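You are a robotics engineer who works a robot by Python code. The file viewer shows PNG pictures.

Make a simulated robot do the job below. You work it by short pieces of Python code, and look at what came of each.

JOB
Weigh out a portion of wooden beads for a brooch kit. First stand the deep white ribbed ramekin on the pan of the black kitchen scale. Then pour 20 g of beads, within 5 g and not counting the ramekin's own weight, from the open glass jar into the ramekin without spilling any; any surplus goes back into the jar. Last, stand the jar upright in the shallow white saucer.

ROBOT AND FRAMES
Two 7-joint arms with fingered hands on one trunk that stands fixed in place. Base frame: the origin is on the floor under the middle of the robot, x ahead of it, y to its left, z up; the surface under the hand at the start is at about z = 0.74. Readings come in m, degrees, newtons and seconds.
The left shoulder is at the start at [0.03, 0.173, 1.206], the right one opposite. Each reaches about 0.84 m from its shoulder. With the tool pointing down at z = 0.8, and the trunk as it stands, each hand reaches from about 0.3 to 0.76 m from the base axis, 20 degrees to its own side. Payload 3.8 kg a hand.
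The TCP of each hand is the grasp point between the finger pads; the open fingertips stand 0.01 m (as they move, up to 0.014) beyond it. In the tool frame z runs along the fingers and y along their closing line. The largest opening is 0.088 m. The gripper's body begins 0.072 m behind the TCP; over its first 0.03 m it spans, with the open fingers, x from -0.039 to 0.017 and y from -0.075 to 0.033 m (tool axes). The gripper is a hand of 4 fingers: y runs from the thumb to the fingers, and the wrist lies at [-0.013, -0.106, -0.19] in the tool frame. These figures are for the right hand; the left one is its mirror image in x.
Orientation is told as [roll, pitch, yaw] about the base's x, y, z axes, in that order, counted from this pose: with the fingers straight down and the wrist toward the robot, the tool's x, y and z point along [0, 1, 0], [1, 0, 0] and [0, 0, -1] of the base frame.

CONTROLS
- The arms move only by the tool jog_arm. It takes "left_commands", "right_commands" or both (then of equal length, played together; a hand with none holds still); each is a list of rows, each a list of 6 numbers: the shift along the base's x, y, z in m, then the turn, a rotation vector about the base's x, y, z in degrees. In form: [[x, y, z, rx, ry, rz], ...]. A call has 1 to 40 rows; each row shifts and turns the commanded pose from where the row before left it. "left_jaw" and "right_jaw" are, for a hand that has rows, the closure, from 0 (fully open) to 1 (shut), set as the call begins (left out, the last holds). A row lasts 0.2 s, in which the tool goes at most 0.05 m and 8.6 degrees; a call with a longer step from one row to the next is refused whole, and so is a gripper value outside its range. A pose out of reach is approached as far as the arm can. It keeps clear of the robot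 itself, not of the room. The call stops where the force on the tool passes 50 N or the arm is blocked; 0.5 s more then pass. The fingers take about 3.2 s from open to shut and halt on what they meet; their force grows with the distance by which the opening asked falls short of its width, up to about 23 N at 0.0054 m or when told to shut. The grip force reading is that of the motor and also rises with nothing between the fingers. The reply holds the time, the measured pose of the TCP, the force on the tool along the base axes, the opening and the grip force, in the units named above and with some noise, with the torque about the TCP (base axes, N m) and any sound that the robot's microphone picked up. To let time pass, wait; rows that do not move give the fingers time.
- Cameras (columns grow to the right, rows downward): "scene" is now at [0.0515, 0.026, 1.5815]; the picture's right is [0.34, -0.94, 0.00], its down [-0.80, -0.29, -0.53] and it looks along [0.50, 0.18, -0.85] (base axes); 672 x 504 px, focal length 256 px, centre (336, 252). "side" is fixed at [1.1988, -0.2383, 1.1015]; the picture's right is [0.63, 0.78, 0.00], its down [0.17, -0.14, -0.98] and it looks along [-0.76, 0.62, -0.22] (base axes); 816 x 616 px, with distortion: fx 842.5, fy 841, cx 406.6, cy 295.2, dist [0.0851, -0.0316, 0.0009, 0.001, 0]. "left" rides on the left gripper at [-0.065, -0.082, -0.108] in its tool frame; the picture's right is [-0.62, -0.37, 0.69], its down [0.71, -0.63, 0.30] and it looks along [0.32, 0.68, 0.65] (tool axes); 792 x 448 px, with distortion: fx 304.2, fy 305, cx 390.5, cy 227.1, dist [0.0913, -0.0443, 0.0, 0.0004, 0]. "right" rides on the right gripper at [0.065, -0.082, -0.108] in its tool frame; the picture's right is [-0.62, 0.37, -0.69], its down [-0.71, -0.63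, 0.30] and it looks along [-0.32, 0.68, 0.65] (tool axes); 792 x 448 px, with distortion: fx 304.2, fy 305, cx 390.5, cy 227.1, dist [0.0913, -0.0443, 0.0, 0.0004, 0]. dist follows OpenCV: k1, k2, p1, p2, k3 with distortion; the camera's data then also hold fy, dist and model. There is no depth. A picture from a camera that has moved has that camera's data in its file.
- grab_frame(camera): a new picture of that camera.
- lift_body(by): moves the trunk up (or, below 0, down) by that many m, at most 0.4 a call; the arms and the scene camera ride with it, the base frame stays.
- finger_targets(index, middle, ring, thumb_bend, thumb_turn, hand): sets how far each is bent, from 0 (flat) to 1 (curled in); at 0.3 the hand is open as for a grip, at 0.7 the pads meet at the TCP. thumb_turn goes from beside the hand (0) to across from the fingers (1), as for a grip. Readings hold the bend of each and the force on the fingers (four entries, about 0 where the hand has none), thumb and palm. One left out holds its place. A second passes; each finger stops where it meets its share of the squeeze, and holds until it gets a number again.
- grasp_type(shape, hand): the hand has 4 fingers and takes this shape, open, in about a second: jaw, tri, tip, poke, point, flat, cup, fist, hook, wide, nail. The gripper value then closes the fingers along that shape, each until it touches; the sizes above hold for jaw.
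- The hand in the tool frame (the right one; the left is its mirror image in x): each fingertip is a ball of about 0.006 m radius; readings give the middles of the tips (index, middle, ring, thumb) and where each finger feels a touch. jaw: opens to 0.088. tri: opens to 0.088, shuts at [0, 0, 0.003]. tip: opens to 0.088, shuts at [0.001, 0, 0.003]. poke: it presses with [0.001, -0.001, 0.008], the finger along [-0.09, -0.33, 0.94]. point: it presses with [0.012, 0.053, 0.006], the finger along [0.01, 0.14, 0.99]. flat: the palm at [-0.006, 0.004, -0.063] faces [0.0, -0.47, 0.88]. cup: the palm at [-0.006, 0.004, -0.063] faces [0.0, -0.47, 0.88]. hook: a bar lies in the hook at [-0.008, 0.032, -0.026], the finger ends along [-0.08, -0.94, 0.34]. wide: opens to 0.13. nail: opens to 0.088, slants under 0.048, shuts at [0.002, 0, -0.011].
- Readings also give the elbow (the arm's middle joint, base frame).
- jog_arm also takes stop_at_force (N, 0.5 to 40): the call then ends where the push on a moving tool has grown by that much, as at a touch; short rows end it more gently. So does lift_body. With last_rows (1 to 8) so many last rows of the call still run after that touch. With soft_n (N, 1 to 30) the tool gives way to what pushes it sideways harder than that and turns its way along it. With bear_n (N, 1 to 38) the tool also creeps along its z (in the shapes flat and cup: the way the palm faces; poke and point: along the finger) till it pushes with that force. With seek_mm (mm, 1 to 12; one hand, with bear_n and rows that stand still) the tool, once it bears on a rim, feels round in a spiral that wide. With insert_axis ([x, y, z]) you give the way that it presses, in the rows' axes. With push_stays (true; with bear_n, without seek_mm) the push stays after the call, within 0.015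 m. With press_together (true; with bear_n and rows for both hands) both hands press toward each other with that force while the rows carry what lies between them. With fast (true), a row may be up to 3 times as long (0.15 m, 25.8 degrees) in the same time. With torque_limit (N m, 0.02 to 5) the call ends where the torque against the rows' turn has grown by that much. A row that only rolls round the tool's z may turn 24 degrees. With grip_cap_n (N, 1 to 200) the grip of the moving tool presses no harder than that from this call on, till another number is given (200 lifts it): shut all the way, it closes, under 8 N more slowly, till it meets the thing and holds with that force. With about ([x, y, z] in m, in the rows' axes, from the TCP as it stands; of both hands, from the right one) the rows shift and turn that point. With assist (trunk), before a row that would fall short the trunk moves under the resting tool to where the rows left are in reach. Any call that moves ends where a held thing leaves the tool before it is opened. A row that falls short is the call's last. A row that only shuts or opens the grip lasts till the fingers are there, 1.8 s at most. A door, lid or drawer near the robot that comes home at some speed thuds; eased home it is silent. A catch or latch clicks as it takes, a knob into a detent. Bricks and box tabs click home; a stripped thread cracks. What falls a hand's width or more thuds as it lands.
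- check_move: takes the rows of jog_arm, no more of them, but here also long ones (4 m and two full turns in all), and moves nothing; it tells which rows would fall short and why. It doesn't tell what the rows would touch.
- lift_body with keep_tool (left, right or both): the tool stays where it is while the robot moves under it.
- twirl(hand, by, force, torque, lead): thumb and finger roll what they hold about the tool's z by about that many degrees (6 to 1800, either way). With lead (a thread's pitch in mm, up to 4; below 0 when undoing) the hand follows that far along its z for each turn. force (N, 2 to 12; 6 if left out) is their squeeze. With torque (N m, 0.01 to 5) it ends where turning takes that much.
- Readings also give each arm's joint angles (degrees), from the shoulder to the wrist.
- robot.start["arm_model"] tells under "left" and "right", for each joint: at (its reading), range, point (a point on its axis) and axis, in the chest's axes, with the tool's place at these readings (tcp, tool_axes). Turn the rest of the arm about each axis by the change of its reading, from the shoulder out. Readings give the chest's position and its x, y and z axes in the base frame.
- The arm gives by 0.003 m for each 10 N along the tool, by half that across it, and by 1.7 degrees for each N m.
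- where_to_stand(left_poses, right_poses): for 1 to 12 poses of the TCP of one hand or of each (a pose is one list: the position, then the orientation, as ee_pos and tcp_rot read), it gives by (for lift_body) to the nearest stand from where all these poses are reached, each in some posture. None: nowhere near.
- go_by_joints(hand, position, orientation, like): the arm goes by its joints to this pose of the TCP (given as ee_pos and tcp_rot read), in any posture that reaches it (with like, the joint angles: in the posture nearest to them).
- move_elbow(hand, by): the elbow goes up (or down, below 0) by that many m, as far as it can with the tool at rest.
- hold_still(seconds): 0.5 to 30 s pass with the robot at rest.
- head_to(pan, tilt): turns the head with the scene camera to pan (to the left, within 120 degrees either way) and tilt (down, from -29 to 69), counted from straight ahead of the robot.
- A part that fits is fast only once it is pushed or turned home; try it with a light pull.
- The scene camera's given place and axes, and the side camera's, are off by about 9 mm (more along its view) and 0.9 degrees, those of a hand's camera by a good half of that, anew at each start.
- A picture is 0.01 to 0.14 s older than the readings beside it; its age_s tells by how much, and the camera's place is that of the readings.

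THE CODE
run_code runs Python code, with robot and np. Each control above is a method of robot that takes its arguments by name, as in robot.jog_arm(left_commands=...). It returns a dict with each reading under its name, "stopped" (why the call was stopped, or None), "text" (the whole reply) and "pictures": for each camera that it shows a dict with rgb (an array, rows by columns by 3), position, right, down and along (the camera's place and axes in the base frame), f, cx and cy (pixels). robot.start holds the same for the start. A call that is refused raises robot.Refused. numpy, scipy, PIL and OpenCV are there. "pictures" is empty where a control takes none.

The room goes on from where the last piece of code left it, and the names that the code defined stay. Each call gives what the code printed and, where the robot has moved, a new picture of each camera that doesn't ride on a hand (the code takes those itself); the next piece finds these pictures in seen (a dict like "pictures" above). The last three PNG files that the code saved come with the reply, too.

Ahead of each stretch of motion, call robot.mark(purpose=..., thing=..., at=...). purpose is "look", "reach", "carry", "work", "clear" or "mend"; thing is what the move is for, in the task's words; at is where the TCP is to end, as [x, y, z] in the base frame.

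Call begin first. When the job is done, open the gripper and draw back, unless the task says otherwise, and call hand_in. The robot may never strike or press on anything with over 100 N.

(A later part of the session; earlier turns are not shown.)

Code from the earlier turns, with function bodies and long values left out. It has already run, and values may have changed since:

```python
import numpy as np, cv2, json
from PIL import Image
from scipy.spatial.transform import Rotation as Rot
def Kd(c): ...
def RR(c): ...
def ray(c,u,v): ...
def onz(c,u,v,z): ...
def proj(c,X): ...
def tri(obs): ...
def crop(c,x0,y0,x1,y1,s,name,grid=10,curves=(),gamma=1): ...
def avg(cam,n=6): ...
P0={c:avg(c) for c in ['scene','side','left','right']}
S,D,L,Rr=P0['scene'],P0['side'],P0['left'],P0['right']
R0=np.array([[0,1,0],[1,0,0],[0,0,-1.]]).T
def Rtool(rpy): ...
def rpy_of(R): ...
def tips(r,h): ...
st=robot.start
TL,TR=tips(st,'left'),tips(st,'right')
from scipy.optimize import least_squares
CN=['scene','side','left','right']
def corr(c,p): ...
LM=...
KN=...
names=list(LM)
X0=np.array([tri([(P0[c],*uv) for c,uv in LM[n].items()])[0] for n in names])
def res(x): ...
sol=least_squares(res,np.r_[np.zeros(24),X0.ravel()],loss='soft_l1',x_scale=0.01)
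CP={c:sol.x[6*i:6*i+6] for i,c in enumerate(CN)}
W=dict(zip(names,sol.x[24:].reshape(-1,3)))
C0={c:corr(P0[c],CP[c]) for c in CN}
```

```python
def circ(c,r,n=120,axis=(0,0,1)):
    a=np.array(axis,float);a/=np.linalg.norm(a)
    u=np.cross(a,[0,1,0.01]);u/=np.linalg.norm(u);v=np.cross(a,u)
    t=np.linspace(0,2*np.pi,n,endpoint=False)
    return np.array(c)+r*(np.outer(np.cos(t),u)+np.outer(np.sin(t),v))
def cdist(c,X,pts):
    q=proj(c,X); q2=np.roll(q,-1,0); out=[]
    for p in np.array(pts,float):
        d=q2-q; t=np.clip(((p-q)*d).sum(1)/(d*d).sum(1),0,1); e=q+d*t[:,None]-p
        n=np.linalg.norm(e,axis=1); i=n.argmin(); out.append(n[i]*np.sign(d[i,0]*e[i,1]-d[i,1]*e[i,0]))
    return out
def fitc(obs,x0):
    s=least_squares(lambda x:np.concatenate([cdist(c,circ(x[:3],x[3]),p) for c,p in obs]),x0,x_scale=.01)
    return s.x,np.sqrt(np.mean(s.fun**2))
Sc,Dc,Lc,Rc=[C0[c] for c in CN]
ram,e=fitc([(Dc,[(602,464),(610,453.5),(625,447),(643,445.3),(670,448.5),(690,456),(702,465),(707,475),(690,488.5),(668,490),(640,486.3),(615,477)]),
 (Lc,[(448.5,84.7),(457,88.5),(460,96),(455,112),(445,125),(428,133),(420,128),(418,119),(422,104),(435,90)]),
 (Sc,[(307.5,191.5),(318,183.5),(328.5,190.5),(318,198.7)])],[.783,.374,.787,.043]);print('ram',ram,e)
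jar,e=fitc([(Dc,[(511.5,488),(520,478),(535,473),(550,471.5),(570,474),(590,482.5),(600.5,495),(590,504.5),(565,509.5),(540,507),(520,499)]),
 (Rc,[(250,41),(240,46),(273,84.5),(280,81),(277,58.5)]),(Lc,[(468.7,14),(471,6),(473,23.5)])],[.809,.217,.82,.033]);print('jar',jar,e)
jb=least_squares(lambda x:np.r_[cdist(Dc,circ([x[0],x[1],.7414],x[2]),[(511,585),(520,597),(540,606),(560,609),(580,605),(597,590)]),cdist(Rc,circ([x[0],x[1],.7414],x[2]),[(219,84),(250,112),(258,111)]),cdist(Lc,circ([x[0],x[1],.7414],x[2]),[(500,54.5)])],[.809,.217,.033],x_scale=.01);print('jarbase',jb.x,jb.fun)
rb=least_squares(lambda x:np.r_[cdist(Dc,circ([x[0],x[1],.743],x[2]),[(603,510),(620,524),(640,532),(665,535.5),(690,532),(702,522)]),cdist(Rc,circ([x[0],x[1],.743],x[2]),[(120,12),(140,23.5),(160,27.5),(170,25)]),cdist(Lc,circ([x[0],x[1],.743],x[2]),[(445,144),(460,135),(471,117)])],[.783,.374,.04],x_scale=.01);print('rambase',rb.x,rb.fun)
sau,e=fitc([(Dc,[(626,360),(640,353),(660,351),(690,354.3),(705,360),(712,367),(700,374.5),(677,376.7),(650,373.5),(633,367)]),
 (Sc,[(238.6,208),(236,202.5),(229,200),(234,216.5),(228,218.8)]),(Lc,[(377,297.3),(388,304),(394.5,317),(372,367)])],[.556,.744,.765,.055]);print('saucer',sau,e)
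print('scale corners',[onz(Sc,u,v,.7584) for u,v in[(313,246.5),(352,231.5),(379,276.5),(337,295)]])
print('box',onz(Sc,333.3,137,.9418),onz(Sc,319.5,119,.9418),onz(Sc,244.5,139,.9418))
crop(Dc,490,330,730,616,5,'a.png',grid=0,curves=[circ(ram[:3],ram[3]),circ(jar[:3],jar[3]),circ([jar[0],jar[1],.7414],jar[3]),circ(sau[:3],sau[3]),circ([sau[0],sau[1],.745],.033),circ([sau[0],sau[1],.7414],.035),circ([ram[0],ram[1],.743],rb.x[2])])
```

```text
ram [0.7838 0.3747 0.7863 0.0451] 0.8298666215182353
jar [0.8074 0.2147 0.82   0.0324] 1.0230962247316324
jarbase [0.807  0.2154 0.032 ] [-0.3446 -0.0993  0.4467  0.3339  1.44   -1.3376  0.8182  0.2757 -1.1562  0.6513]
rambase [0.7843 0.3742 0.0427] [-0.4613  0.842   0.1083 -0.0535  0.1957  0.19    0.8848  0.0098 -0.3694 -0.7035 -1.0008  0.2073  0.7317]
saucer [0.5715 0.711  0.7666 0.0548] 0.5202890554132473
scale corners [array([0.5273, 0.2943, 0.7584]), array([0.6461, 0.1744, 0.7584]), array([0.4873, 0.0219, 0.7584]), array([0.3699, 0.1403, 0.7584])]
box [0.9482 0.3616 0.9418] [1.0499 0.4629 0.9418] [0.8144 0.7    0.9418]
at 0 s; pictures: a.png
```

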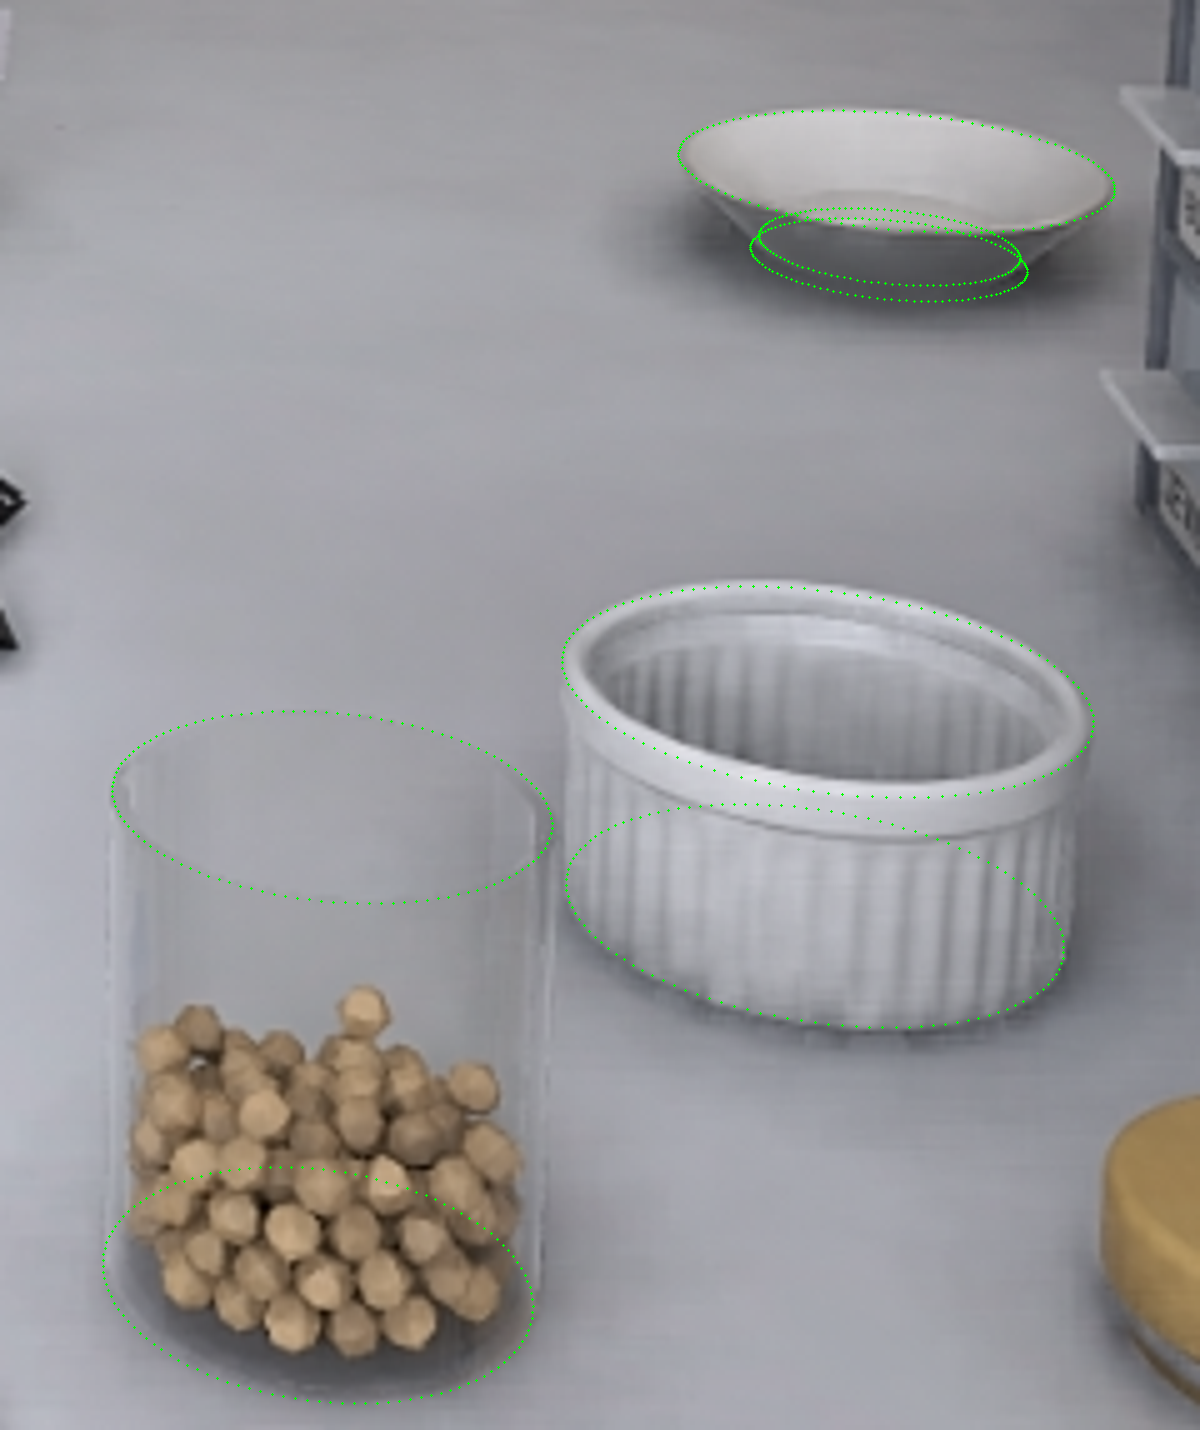

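```python
import time
AM=robot.start['arm_model']
def fk(q,h='left',cz=1.2051):
    m=AM[h]; R=np.eye(3); t=np.array([0.0008,-0.0004,cz]); pts=[]
    for i in range(7):
        p=np.array(m['point'][i]); a=np.array(m['axis'][i]); a=a/np.linalg.norm(a)
        pts.append(R@p+t)
        Ri=Rot.from_rotvec(a*np.radians(q[i]-m['at'][i])).as_matrix()
        t=t+R@(p-Ri@p); R=R@Ri
    return R@np.array(m['tcp'])+t, R@np.array(m['tool_axes']).T, np.array(pts)
def ik(p,R,q0,h='left',cz=1.2051,w=1e-4,marg=3):
    rg=np.array(AM[h]['range']); q0=np.clip(q0,rg[:,0]+marg+.01,rg[:,1]-marg-.01)
    def f(q):
        a,B,_=fk(q,h,cz); return np.r_[(a-p)*10,Rot.from_matrix(B@R.T).as_rotvec()*2,(q-q0)*w]
    s=least_squares(f,q0,bounds=(rg[:,0]+marg,rg[:,1]-marg),x_scale=30)
    return s.x,np.linalg.norm(s.fun[:3])/10,np.degrees(np.linalg.norm(s.fun[3:6])/2)
q0=np.array(st['left_joint angles'])
for e in [2,10,20,30,40,60,90,114]:
    q=q0.copy();q[3]=e;_,_,pts=fk(q);print(e,np.linalg.norm(pts[5]-pts[1]))
def Rside(az,dn,roll=0):
    a,d=np.radians(az),np.radians(dn)
    z=np.array([np.cos(a)*np.cos(d),np.sin(a)*np.cos(d),-np.sin(d)]); y=np.array([-np.sin(a),np.cos(a),0]); x=np.cross(y,z)
    return np.array([x,y,z]).T@Rot.from_euler('x',roll,degrees=True).as_matrix()
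for cz in [1.10,1.05,1.0]:
  for nm,p,azs,dn in [('ram',[.784,.374,.772],[-20,0,20],55),('jar',[.807,.215,.795],[-30,-15,0],25),('sau',[.5715,.711,.803],[15,30],25)]:
    for az in azs:
        R=Rside(az,dn);q,e1,e2=ik(np.array(p),R,q0,cz=cz);pts=fk(q,cz=cz)[2]
        print(cz,nm,az,q.round(),round(e1,4),round(e2,1),'elbow',pts[3].round(2),'wrist',pts[5].round(2))
```

```text
2 0.6212127650867774
10 0.6238988868794092
20 0.6229886768734585
30 0.6173445866997047
40 0.6070097782968171
60 0.5726195476291315
90 0.48895975437742234
114 0.3977862698777927
1.1 ram -20 [ 20.  95.  15.  13.  99. -25. -74.] 0.0192 2.5 elbow [0.33 0.24 1.01] wrist [0.61 0.31 0.92]
1.1 ram 0 [ 15.  96.   4.  13.  99. -38. -49.] 0.0307 5.2 elbow [0.34 0.22 1.01] wrist [0.62 0.27 0.92]
1.1 ram 20 [ 12.  97.  -1.  13. 103. -49. -34.] 0.0496 10.5 elbow [0.34 0.21 1.01] wrist [0.63 0.24 0.93]
1.1 jar -30 [ 24. 103.  61.  29.  -6. -21.  -3.] 0.0 0.0 elbow [0.33 0.24 0.98] wrist [0.6  0.21 0.86]
1.1 jar -15 [  9. 105.  23.  13.  35. -30.   5.] 0.0004 0.0 elbow [0.33 0.17 0.98] wrist [0.61 0.16 0.86]
1.1 jar 0 [  2. 106.  -5.  13.  72. -41.   5.] 0.0175 2.8 elbow [0.33 0.15 0.98] wrist [0.61 0.12 0.87]
1.1 sau 15 [ 66.  86.  57.  44.   2. -33.   5.] 0.0 0.0 elbow [0.19 0.44 1.01] wrist [0.43 0.56 0.87]
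1.1 sau 30 [ 52.  84.  32.  36.  28. -44.  13.] 0.0 0.0 elbow [0.24 0.4  1.02] wrist [0.47 0.53 0.87]
1.05 ram -20 [ 20.  91.  27.  13.  94. -31. -81.] 0.0086 1.3 elbow [0.34 0.25 0.98] wrist [0.62 0.31 0.92]
1.05 ram 0 [ 14.  92.  11.  13.  97. -42. -54.] 0.0208 4.0 elbow [0.34 0.22 0.98] wrist [0.63 0.27 0.92]
1.05 ram 20 [ 11.  93.   3.  13. 102. -53. -38.] 0.0406 9.3 elbow [0.35 0.21 0.98] wrist [0.64 0.24 0.92]
1.05 jar -30 [ 29.  96.  62.  44.   4. -28. -14.] 0.0 0.0 elbow [0.32 0.28 0.96] wrist [0.6  0.21 0.86]
1.05 jar -15 [ 17.  93.  39.  40.  21. -43.   2.] 0.0 0.0 elbow [0.34 0.23 0.98] wrist [0.61 0.16 0.86]
1.05 jar 0 [  2. 102.  14.  13.  59. -45.  -3.] 0.0049 0.9 elbow [0.34 0.14 0.95] wrist [0.62 0.11 0.87]
1.05 sau 15 [ 69.  79.  58.  54.   9. -37.  -0.] 0.0 0.0 elbow [0.17 0.46 0.99] wrist [0.43 0.56 0.87]
1.05 sau 30 [ 55.  75.  35.  48.  30. -49.  10.] 0.0 0.0 elbow [0.23 0.43 1.02] wrist [0.47 0.53 0.87]
1.0 ram -20 [ 19.  88.  40.  13.  87. -37. -86.] 0.0021 0.4 elbow [0.34 0.25 0.96] wrist [0.63 0.31 0.92]
1.0 ram 0 [ 13.  88.  17.  13.  94. -47. -59.] 0.0144 3.0 elbow [0.35 0.22 0.96] wrist [0.64 0.27 0.92]
1.0 ram 20 [  9.  89.   6.  13. 100. -57. -42.] 0.0345 8.4 elbow [0.35 0.21 0.96] wrist [0.65 0.24 0.92]
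1.0 jar -30 [ 30.  89.  59.  53.  13. -33. -17.] 0.0 0.0 elbow [0.32 0.3  0.94] wrist [0.6  0.21 0.86]
1.0 jar -15 [ 19.  85.  41.  49.  25. -47.  -2.] 0.0 0.0 elbow [0.34 0.25 0.97] wrist [0.61 0.16 0.86]
1.0 jar 0 [  5.  92.  27.  29.  46. -54.  -2.] 0.0 0.0 elbow [0.35 0.17 0.96] wrist [0.63 0.11 0.86]
1.0 sau 15 [ 70.  72.  57.  61.  16. -39.  -3.] 0.0 0.0 elbow [0.17 0.47 0.98] wrist [0.43 0.56 0.87]
1.0 sau 30 [ 56.  68.  35.  55.  34. -51.   8.] 0.0 0.0 elbow [0.22 0.44 1.01] wrist [0.47 0.53 0.87]
at 0 s; pictures: none, as the robot has not moved
```

```python
for cz in [1.03,1.01]:
  for dn in [35,40]:
    for az in [-25,-15,-5]:
        R=Rside(az,dn);q,e1,e2=ik(np.array([.787,.373,.772]),R,q0,cz=cz);pts=fk(q,cz=cz)[2]
        print(cz,dn,az,q.round(),round(e1,4),round(e2,1),'elbow',pts[3].round(2),'wrist',pts[5].round(3),np.linalg.norm(pts[5]-pts[1]).round(3))
def dirv(a): return np.array([np.cos(np.radians(a)),np.sin(np.radians(a)),0])
UP=np.array([0,0,1.])
RC=np.array([.522,.172,.805])
def pourpose(az,dn,beta,tilt,below=0.03,back=0.015,h=0.008):
    u=dirv(az-beta); Rt=Rot.from_rotvec(np.cross(UP,u)*np.radians(tilt)).as_matrix()
    lip=RC-u*back+UP*h
    return lip+Rt@(-u*0.032-UP*below),Rt@Rside(az,dn)
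for az,beta in [(-40,30),(-55,30),(-70,30),(-85,30),(-70,10),(-55,45),(-70,45)]:
    q=np.array([60,60,50,110,20,-20,-20.])
    for t in [0,50,80,105]:
        p,R=pourpose(az,25,beta,t);q,e1,e2=ik(p,R,q,cz=1.015);pts=fk(q,cz=1.015)[2]
        print(az,beta,t,q.round(),round(e1,4),round(e2,1),'elbow',pts[3].round(2),'wrist',pts[5].round(2),'cam',(p+R@[-.065,-.082,-.108]).round(2))
```

```text
1.03 35 -25 [ 34.  87.  49.  36.  38. -19. -38.] 0.0 0.0 elbow [0.31 0.32 0.97] wrist [0.595 0.346 0.871] 0.612
1.03 35 -15 [ 30.  86.  40.  37.  37. -29. -22.] 0.0 0.0 elbow [0.32 0.3  0.98] wrist [0.603 0.313 0.87 ] 0.61
1.03 35 -5 [ 23.  88.  31.  31.  47. -37. -17.] 0.0 0.0 elbow [0.34 0.27 0.98] wrist [0.616 0.282 0.87 ] 0.616
1.03 40 -25 [ 29.  85.  36.  33.  60. -18. -48.] 0.0 0.0 elbow [0.32 0.31 0.98] wrist [0.603 0.342 0.884] 0.615
1.03 40 -15 [ 26.  85.  32.  33.  54. -28. -34.] 0.0 0.0 elbow [0.33 0.29 0.99] wrist [0.611 0.31  0.884] 0.615
1.03 40 -5 [ 20.  89.  29.  23.  61. -36. -33.] 0.0 0.0 elbow [0.34 0.25 0.97] wrist [0.625 0.281 0.884] 0.622
1.01 35 -25 [ 35.  84.  47.  40.  40. -20. -37.] 0.0 0.0 elbow [0.31 0.33 0.97] wrist [0.595 0.346 0.871] 0.607
1.01 35 -15 [ 30.  83.  40.  41.  39. -31. -23.] 0.0 0.0 elbow [0.32 0.31 0.97] wrist [0.603 0.313 0.87 ] 0.605
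1.01 35 -5 [ 23.  84.  31.  36.  47. -39. -17.] 0.0 0.0 elbow [0.33 0.28 0.98] wrist [0.616 0.282 0.87 ] 0.612
1.01 40 -25 [ 30.  81.  35.  37.  60. -20. -47.] 0.0 0.0 elbow [0.32 0.31 0.98] wrist [0.603 0.342 0.884] 0.61
1.01 40 -15 [ 26.  82.  33.  37.  55. -30. -33.] 0.0 0.0 elbow [0.33 0.3  0.98] wrist [0.611 0.31  0.884] 0.61
1.01 40 -5 [ 21.  85.  29.  30.  60. -38. -30.] 0.0 0.0 elbow [0.34 0.26 0.97] wrist [0.625 0.281 0.884] 0.617
-40 30 0 [ 78.  80.  56. 130. -13. -56. -10.] 0.0 0.0 elbow [0.13 0.47 0.95] wrist [0.3  0.25 0.85] cam [0.4  0.2  0.89]
-40 30 50 [ 53.  60.  54. 134.  21. -85. -43.] 0.0 0.0 elbow [0.23 0.42 1.07] wrist [0.33 0.18 0.94] cam [0.43 0.13 0.9 ]
-40 30 80 [  35.   59.   48.  128.   34. -102.  -63.] 0.0 0.0 elbow [0.28 0.36 1.1 ] wrist [0.35 0.11 0.95] cam [0.44 0.09 0.88]
-40 30 105 [  21.   62.   39.  120.   40. -112.  -79.] 0.0 0.0 elbow [0.32 0.29 1.11] wrist [0.37 0.06 0.93] cam [0.45 0.07 0.84]
-55 30 0 [ 83.  81.  63. 122.  -8. -28. -22.] 0.0 0.0 elbow [0.1  0.48 0.94] wrist [0.33 0.3  0.85] cam [0.41 0.23 0.89]
-55 30 50 [ 60.  56.  54. 132.  13. -63. -49.] 0.0 0.0 elbow [0.19 0.44 1.09] wrist [0.34 0.23 0.94] cam [0.42 0.15 0.9 ]
-55 30 80 [ 42.  54.  47. 132.  23. -85. -68.] 0.0 0.0 elbow [0.25 0.39 1.12] wrist [0.34 0.16 0.95] cam [0.42 0.11 0.88]
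-55 30 105 [  27.   58.   38.  128.   26. -101.  -83.] 0.0 0.0 elbow [0.3  0.33 1.12] wrist [0.35 0.1  0.93] cam [0.42 0.09 0.84]
-70 30 0 [ 79.  79.  63. 110.   3.  -4. -34.] 0.0 0.0 elbow [0.12 0.48 0.96] wrist [0.37 0.35 0.85] cam [0.43 0.26 0.89]
-70 30 50 [ 65.  54.  54. 125.   6. -40. -53.] 0.0 0.0 elbow [0.17 0.45 1.1 ] wrist [0.36 0.27 0.94] cam [0.42 0.18 0.9 ]
-70 30 80 [ 49.  50.  46. 131.  11. -65. -71.] 0.0 0.0 elbow [0.22 0.41 1.13] wrist [0.34 0.2  0.95] cam [0.41 0.14 0.88]
-70 30 105 [ 36.  53.  38. 132.  11. -86. -86.] 0.0 0.0 elbow [0.27 0.36 1.13] wrist [0.33 0.15 0.93] cam [0.41 0.12 0.84]
-85 30 0 [ 70.  74.  57.  95.  10.  19. -38.] 0.0 0.0 elbow [0.17 0.47 0.98] wrist [0.42 0.38 0.85] cam [0.45 0.28 0.89]
-85 30 50 [ 65.  55.  54. 115.  -2. -17. -54.] 0.0 0.0 elbow [0.17 0.45 1.09] wrist [0.39 0.31 0.94] cam [0.42 0.21 0.9 ]
-85 30 80 [ 55.  48.  47. 127.  -3. -44. -70.] 0.0 0.0 elbow [0.2  0.42 1.13] wrist [0.36 0.25 0.95] cam [0.4  0.17 0.88]
-85 30 105 [ 45.  50.  40. 132.  -5. -68. -87.] 0.0 0.0 elbow [0.23 0.4  1.13] wrist [0.33 0.2  0.93] cam [0.4  0.15 0.84]
-70 10 0 [ 82.  78.  64. 113.   2.  -5. -34.] 0.0 0.0 elbow [0.11 0.48 0.95] wrist [0.35 0.35 0.85] cam [0.41 0.26 0.89]
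-70 10 50 [ 53.  43.  47. 125.  36. -37. -58.] 0.0 0.0 elbow [0.19 0.41 1.16] wrist [0.37 0.25 0.98] cam [0.43 0.17 0.93]
-70 10 80 [ 32.  42.  41. 123.  53. -64. -78.] 0.0 0.0 elbow [0.24 0.35 1.19] wrist [0.39 0.16 1.01] cam [0.44 0.11 0.91]
-70 10 105 [ 15.  50.  33. 117.  58. -86. -91.] 0.0 0.0 elbow [0.29 0.28 1.17] wrist [0.4  0.08 0.98] cam [0.44 0.08 0.88]
-55 45 0 [ 81.  81.  63. 119.  -7. -28. -21.] 0.0 0.0 elbow [0.11 0.48 0.94] wrist [0.34 0.3  0.85] cam [0.42 0.23 0.89]
-55 45 50 [ 67.  65.  55. 129.  -8. -60. -49.] 0.0 0.0 elbow [0.17 0.46 1.03] wrist [0.33 0.24 0.9 ] cam [0.41 0.16 0.88]
-55 45 80 [ 55.  62.  47. 133. -10. -80. -69.] 0.0 0.0 elbow [0.22 0.43 1.06] wrist [0.32 0.2  0.9 ] cam [0.41 0.14 0.85]
-55 45 105 [ 44.  63.  39. 132. -14. -94. -86.] 0.0 0.0 elbow [0.26 0.4  1.06] wrist [0.32 0.16 0.88] cam [0.4  0.13 0.82]
-70 45 0 [ 77.  79.  63. 108.   3.  -4. -33.] 0.0 0.0 elbow [0.13 0.47 0.95] wrist [0.38 0.34 0.85] cam [0.44 0.25 0.89]
-70 45 50 [ 73.  68.  60. 122. -13. -34. -54.] 0.0 0.0 elbow [0.15 0.47 1.02] wrist [0.36 0.29 0.9 ] cam [0.41 0.19 0.88]
-70 45 80 [ 66.  64.  54. 128. -21. -54. -72.] 0.0 0.0 elbow [0.18 0.46 1.04] wrist [0.34 0.25 0.9 ] cam [0.4  0.17 0.85]
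-70 45 105 [ 60.  65.  47. 131. -30. -69. -90.] 0.0 0.0 elbow [0.2  0.45 1.04] wrist [0.32 0.22 0.88] cam [0.4  0.16 0.82]
at 0 s; pictures: none, as the robot has not moved
```

```python
from scipy.spatial.transform import Slerp
from scipy.ndimage import gaussian_filter1d
LAST=dict(robot.start)
def upd(r):
    LAST.update({k:v for k,v in r.items() if k!='pictures'}); return r
def pose(h='left'): return np.array(LAST[h+'_ee_pos'],float),Rtool(LAST[h+'_tcp_rot'])
def path(wps,start=None,v=0.04,w=7.0,smooth=0.5,ramp=2.5):
    """rounded polyline through (p,R) waypoints with eased ends -> list of poses"""
    wps=[start or pose()]+list(wps); ps=[];qs=[]; ds=0.02
    for (a,A),(b,B) in zip(wps[:-1],wps[1:]):
        a,b=np.array(a),np.array(b)
        n=max(np.linalg.norm(b-a)/v,np.degrees(Rot.from_matrix(B@A.T).magnitude())/w,2*ds)
        t=np.linspace(0,1,int(np.ceil(n/ds)),endpoint=False)
        ps+=list(a+np.outer(t,b-a)); qs+=list(Slerp([0,1],Rot.from_matrix([A,B]))(t).as_quat())
    ps.append(np.array(wps[-1][0]));qs.append(Rot.from_matrix(wps[-1][1]).as_quat())
    for i in range(1,len(qs)):
        if qs[i]@qs[i-1]<0: qs[i]=-qs[i]
    Z=np.c_[ps,qs]
    if len(wps)>2 and smooth>0:
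        k=int(4*smooth/ds)+1; Zp=np.pad(Z,((k,k),(0,0)),mode='reflect',reflect_type='odd')
        Z=gaussian_filter1d(Zp,smooth/ds,axis=0)[k:-k]
    T=(len(Z)-1)*ds; N=int(np.ceil(T+min(ramp,max(T,1)))); rp=min(ramp,N/2)
    tt=np.linspace(0,N,N*50+1); vel=np.clip(np.minimum(tt,N-tt)/rp,0,1); vel=.5-.5*np.cos(np.pi*vel)
    s=np.r_[0,np.cumsum((vel[1:]+vel[:-1])/2)]; s=s[::50]/s[-1]*(len(Z)-1)
    Y=np.array([np.interp(s,np.arange(len(Z)),Z[:,j]) for j in range(7)]).T
    return [(y[:3],Rot.from_quat(y[3:]).as_matrix()) for y in Y]
def rows(ps): return [[float(x) for x in np.r_[b-a,Rot.from_matrix(B@A.T).as_rotvec(degrees=True)]] for (a,A),(b,B) in zip(ps[:-1],ps[1:])]
def show(r,h='left'):
    print('stopped:',r.get('stopped'))
    print('\n'.join(l for l in r['text'].split('\n') if not l.startswith('right_' if h=='left' else 'left_') and not l.startswith('chest axes') and not l.startswith('head')))
def go(ps,**k): return upd(robot.jog_arm(left_commands=rows(ps),**k))
def cam(c,n=3): return corr(avg(c,n),CP[c])
Rram=Rside(-18,36)
PRE=np.array([.725,.393,.855])
p1=path([(PRE+[0,0,.19],Rram)])
print(len(p1)); print(robot.check_move(left_commands=rows(p1))['text'])
print(robot.where_to_stand(left_poses=[[.787,.373,.772,*rpy_of(Rram)],[.81,.214,.792,*rpy_of(Rside(-25,25))],[.5715,.711,.80,*rpy_of(Rside(15,25))]]+[[*p,*rpy_of(R)] for p,R in [pourpose(-80,25,20,t) for t in(50,80,110)]])['text'])
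```

```text
17
every row is in reach
left fingertips at the last pose, as now bent (base frame): [[0.745, 0.436, 1.048], [0.738, 0.44, 1.036], [0.728, 0.443, 1.026], [0.71, 0.343, 1.044]]
by: None
at 0 s; pictures: scene, side
```

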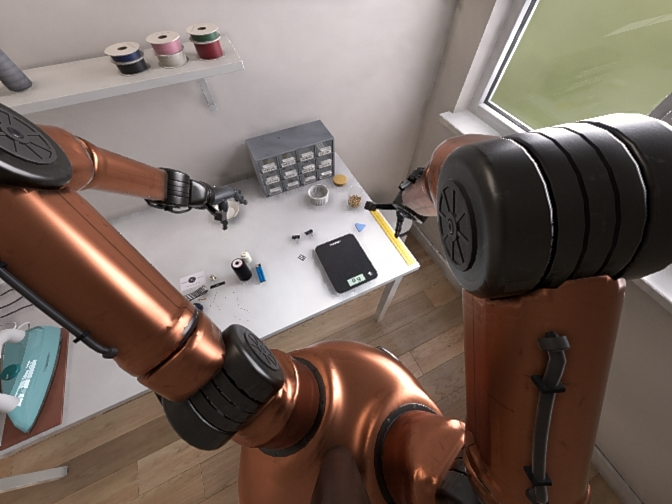

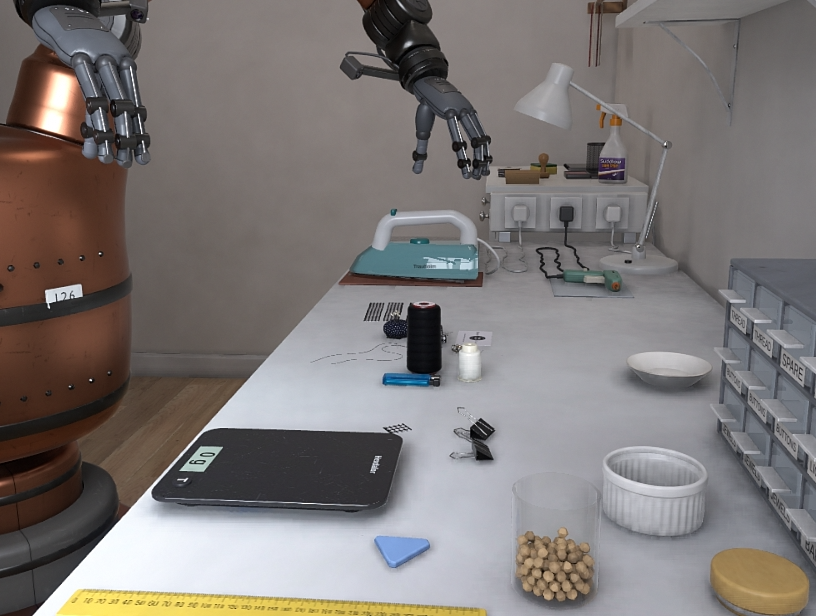

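```python
def wts(p,R): return robot.where_to_stand(left_poses=[[float(x) for x in [*p,*rpy_of(R)]]])['text']
for az,dn in [(-18,36),(-18,30),(-25,30),(-18,25)]: print('ram',az,dn,wts([.787,.373,.772],Rside(az,dn)))
print('jar',wts([.81,.214,.792],Rside(-25,25)))
print('sau',wts([.5715,.711,.80],Rside(15,25)))
for t in (50,80,110): print('pour',t,wts(*pourpose(-80,25,20,t)))
def chk(wps,dz=0):
    ps=[pose()]+[(np.array(p)+[0,0,dz],R) for p,R in wps]
    print(robot.check_move(left_commands=rows(ps))['text'])
for dz in [.19,.21]:
  chk([(PRE,Rram),([.787,.373,.772],Rram),([.775,.37,.83],Rram),([.522,.172,.83],Rside(-60,36)),([.522,.172,.79],Rside(-60,36)),([.5,.22,.87],Rside(-60,36)),([.73,.25,.83],Rside(-25,25)),([.81,.214,.792],Rside(-25,25)),([.79,.214,.86],Rside(-25,25))]+[pourpose(-80,25,20,t) for t in(30,50,80,110)]+[([.5,.25,.9],Rside(-70,25)),([.5715,.711,.88],Rside(15,25)),([.5715,.711,.80],Rside(15,25))],dz)
```

```text
ram -18 36 by: None
ram -18 30 by: None
ram -25 30 by: None
ram -18 25 by: None
jar by: -0.2
sau by: -0.2
pour 50 by: 0.0
pour 80 by: 0.0
pour 110 by: 0.0
every row is in reach
left fingertips at the last pose, as now bent (base frame): [[0.563, 0.758, 0.993], [0.558, 0.758, 0.98], [0.549, 0.755, 0.969], [0.586, 0.662, 0.989]]
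every row is in reach
left fingertips at the last pose, as now bent (base frame): [[0.563, 0.758, 1.013], [0.558, 0.758, 1.0], [0.549, 0.755, 0.989], [0.586, 0.662, 1.009]]
at 0 s; pictures: scene, side
```

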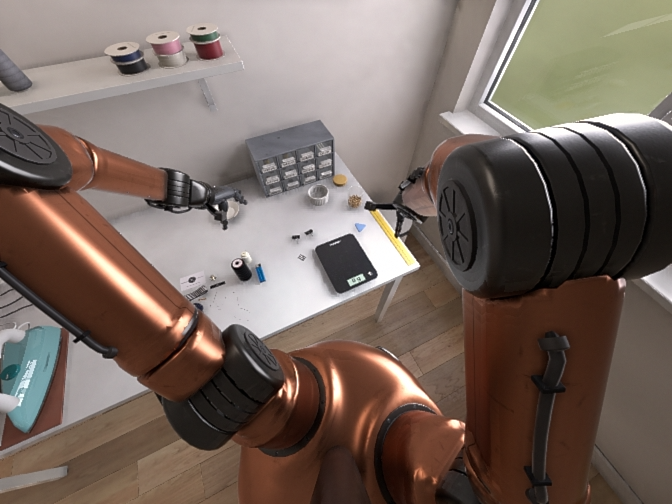

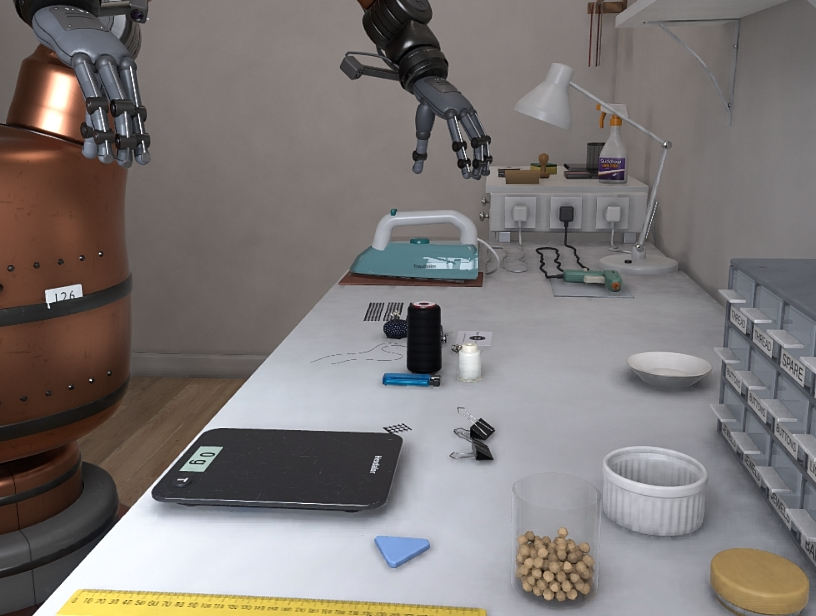

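```python
robot.mark(purpose="reach",thing="deep white ribbed ramekin",at=[.787,.373,.772])
upd(robot.grasp_type(shape='wide',hand='left'))
Rram=Rside(-18,34)
r=go(path([(PRE+[0,0,.205],Rram)])); show(r)
if not r['stopped']:
    r=upd(robot.lift_body(by=-0.2,keep_tool='right')); print(r['text'])
Lc=cam('left');Rc=cam('right')
crop(Lc,0,0,792,448,2,'l.png',grid=0,curves=[circ(ram[:3],ram[3]),circ(jar[:3],jar[3]),circ([ram[0],ram[1],.743],.0427)])
Image.fromarray(Rc['rgb']).save('r.png')
```

```text
stopped: None
clock: 4.6
left_ee_pos: [0.7256, 0.3931, 1.058]
left_tcp_rot: [-56.0, 0.2, 72.0]
left_force: [0.3, -1.4, 0.0]
left_wrist_torque: [0.0, 0.0, -0.03]
left_finger_gap: 0.129
left_grip_force: 0.0
left_shape: wide
left_bend: [0.13, 0.15, 0.12, 0.0, 1.0]
left_finger forces: [0.1, 0.0, 0.0, 0.1, 0.0, 0.1]
left_fingertips: [[-0.005, 0.0708, -0.0118], [0.008, 0.0712, -0.0114], [0.0234, 0.0704, -0.0136], [-0.0002, -0.0707, -0.0127]]
left_joint angles: [53.8, 79.5, 77.0, 74.4, 28.3, -48.9, -43.4]
left_elbow: [0.2478, 0.4141, 1.1737]
left joints allow a turn about the tool's z of: [110.0, -70.0]
trunk travel left (down, up): [-0.213, 0.377]
chest position: [0.0009, -0.0004, 1.2052]
clock: 8.1
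left_ee_pos: [0.7253, 0.3919, 0.8595]
left_tcp_rot: [-56.0, 0.1, 71.9]
left_force: [0.7, 0.2, -0.5]
left_wrist_torque: [0.01, 0.03, -0.01]
left_finger_gap: 0.129
left_grip_force: 0.0
left_shape: wide
left_bend: [0.13, 0.15, 0.12, 0.0, 1.0]
left_finger forces: [0.0, 0.0, 0.1, 0.0, 0.0, 0.0]
left_fingertips: [[-0.005, 0.0708, -0.0118], [0.008, 0.0712, -0.0114], [0.0234, 0.0704, -0.0136], [-0.0002, -0.0707, -0.0127]]
left_joint angles: [54.0, 79.8, 77.4, 74.7, 28.1, -49.0, -43.7]
left_elbow: [0.2439, 0.414, 0.9728]
right_ee_pos: [0.4983, 0.0104, 1.0672]
right_tcp_rot: [0.0, 0.0, 0.0]
right_force: [-1.1, -0.1, 0.0]
right_wrist_torque: [0.0, 0.0, 0.04]
right_finger_gap: 0.0874
right_grip_force: 0.1
right_shape: jaw
right_bend: [0.3, 0.3, 0.3, 0.3, 0.97]
right_finger forces: [0.0, 0.0, 0.1, 0.1, 0.1, 0.0]
right_fingertips: [[0.0049, 0.049, 0.0016], [-0.0086, 0.0496, 0.0025], [-0.0231, 0.0499, 0.0001], [0.0, -0.0494, 0.0009]]
right_joint angles: [-53.0, 24.6, -24.8, 94.5, -35.1, 43.9, 47.2]
right_elbow: [0.1404, -0.1569, 1.3067]
trunk travel left (down, up): [-0.013, 0.577]
chest position: [0.0012, -0.0002, 1.0068]
chest axes: [[1.0, 0.0, -0.0002], [0.0, 1.0, -0.0001], [0.0002, 0.0001, 1.0]]
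head pan, tilt: [19.9, 58.0]
at 8 s; pictures: scene, side, l.png, r.png
```

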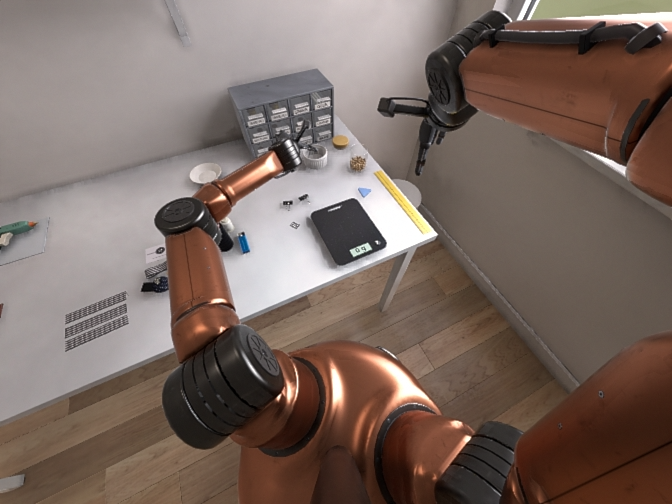

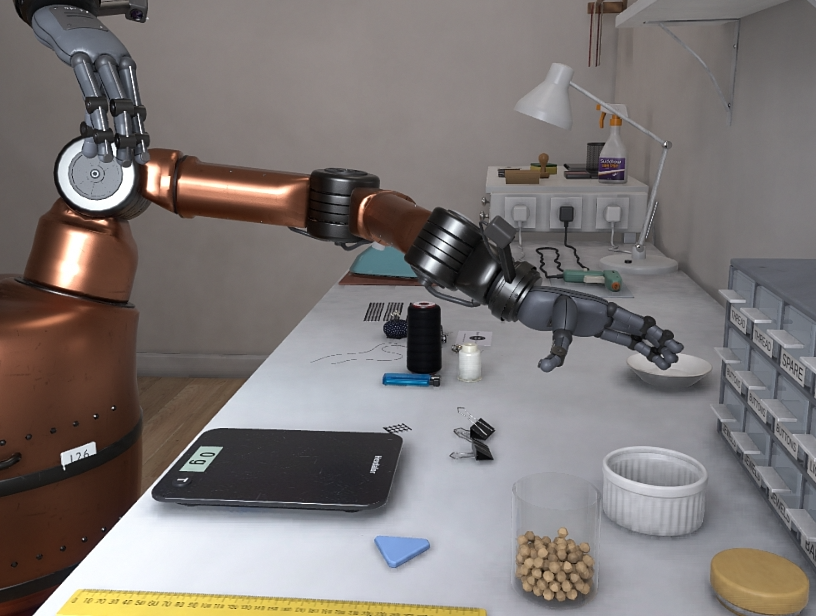

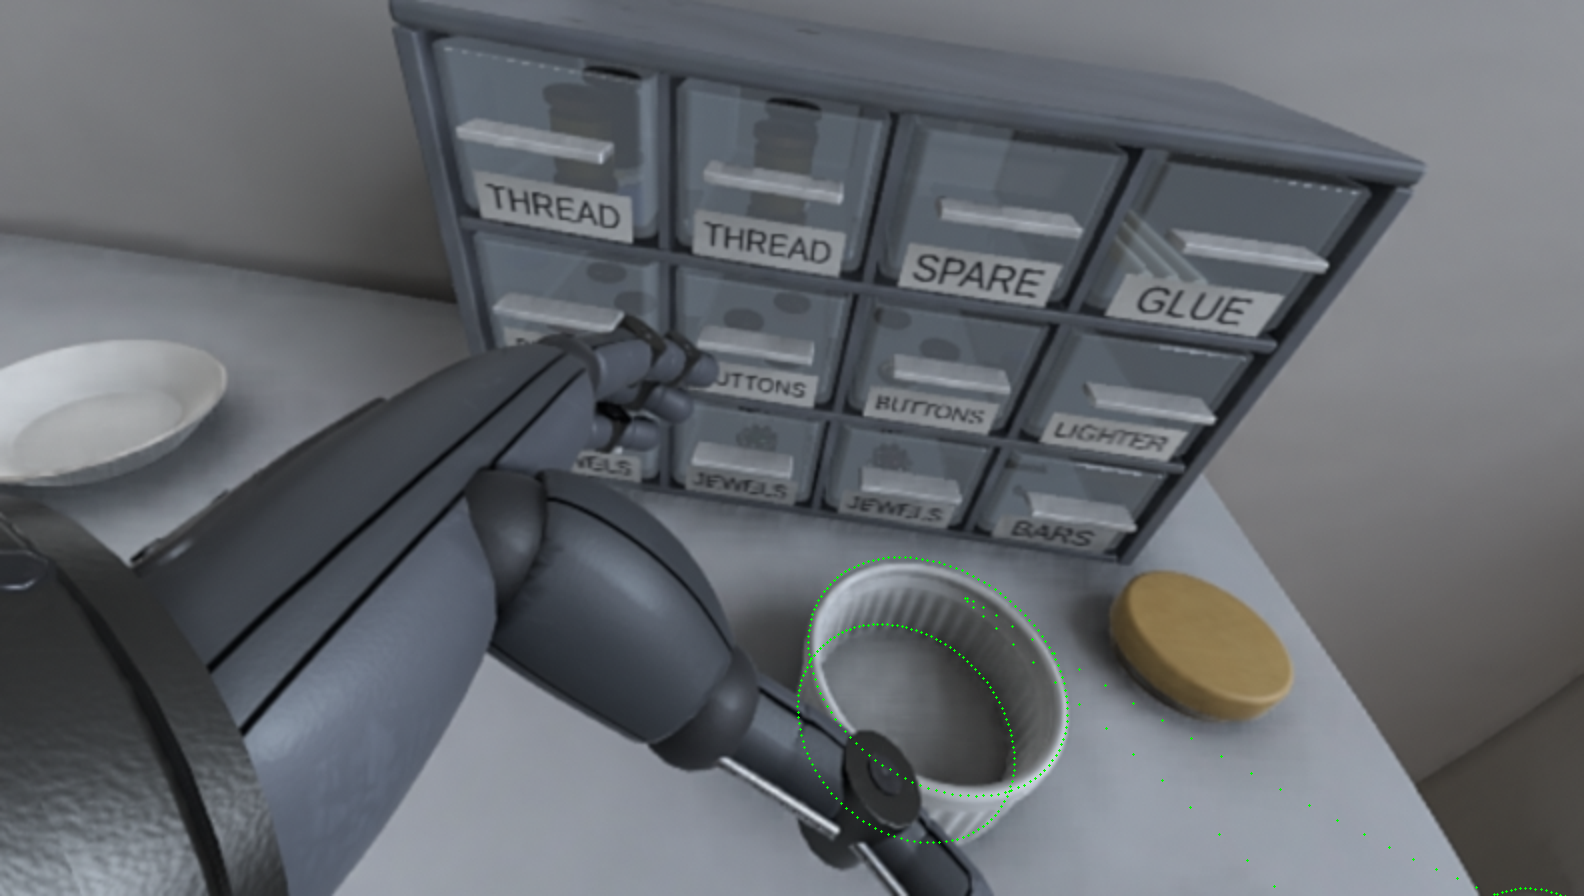

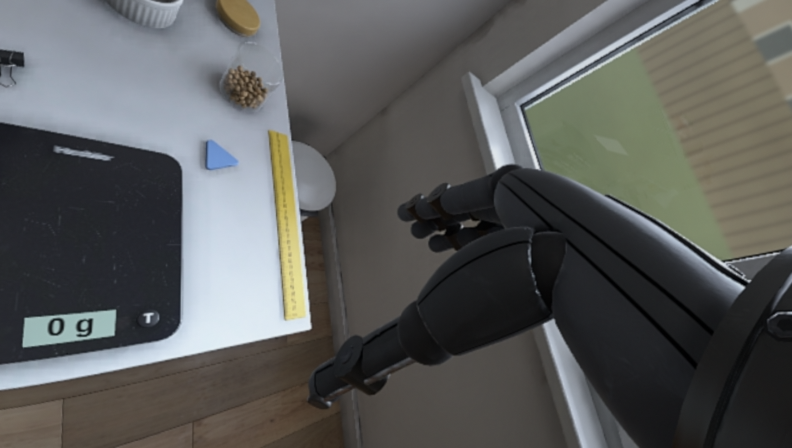

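```python
Lpre=Lc
G=np.array([.784,.3743,.7725])-0.006*dirv(-18)
ps=path([(G-0.035*Rram[:,2]+[0,0,.003],Rram),(G,Rram)],v=0.02)
print(robot.check_move(left_commands=rows(ps))['text'])
r=go(ps,left_jaw=0.08); show(r)
def look(curv=(),dbox=(470,330,760,616),s=4):
    global Lc,Dc,Rc
    Lc=cam('left');Dc=cam('side');Rc=cam('right')
    crop(Lc,0,0,792,448,2,'l.png',grid=0,curves=curv)
    crop(Dc,*dbox,s,'d.png',grid=0,curves=curv)
look([circ(ram[:3],ram[3],60)])
print(tips(r,'left')-[.784,.3743,0])
```

```text
every row is in reach
left fingertips at the last pose, as now bent (base frame): [[0.793, 0.447, 0.783], [0.787, 0.449, 0.771], [0.777, 0.452, 0.761], [0.747, 0.312, 0.78]]
stopped: None
clock: 10.1
left_ee_pos: [0.7787, 0.3767, 0.7708]
left_tcp_rot: [-56.0, 0.2, 71.8]
left_force: [-0.2, 0.7, 1.1]
left_wrist_torque: [0.03, 0.0, 0.01]
left_finger_gap: 0.1196
left_grip_force: 0.1
left_shape: wide
left_bend: [0.18, 0.19, 0.17, 0.0, 1.0]
left_finger forces: [0.1, 0.0, 0.0, 0.0, 0.0, 0.1]
left_fingertips: [[-0.0052, 0.0649, -0.0076], [0.0089, 0.0659, -0.0063], [0.0236, 0.0662, -0.0104], [-0.0001, -0.0664, -0.0088]]
left_joint angles: [40.5, 90.7, 72.1, 47.1, 22.6, -35.4, -41.8]
left_elbow: [0.2978, 0.3399, 0.9301]
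left joints allow a turn about the tool's z of: [40.0, -30.0]
trunk travel left (down, up): [-0.013, 0.577]
chest position: [0.0014, -0.0002, 1.0068]
[[ 0.0118  0.0651  0.7791]
 [ 0.0056  0.0682  0.7667]
 [-0.0054  0.0721  0.7568]
 [-0.0329 -0.0584  0.776 ]]
at 10 s; pictures: scene, side, l.png, d.png
```

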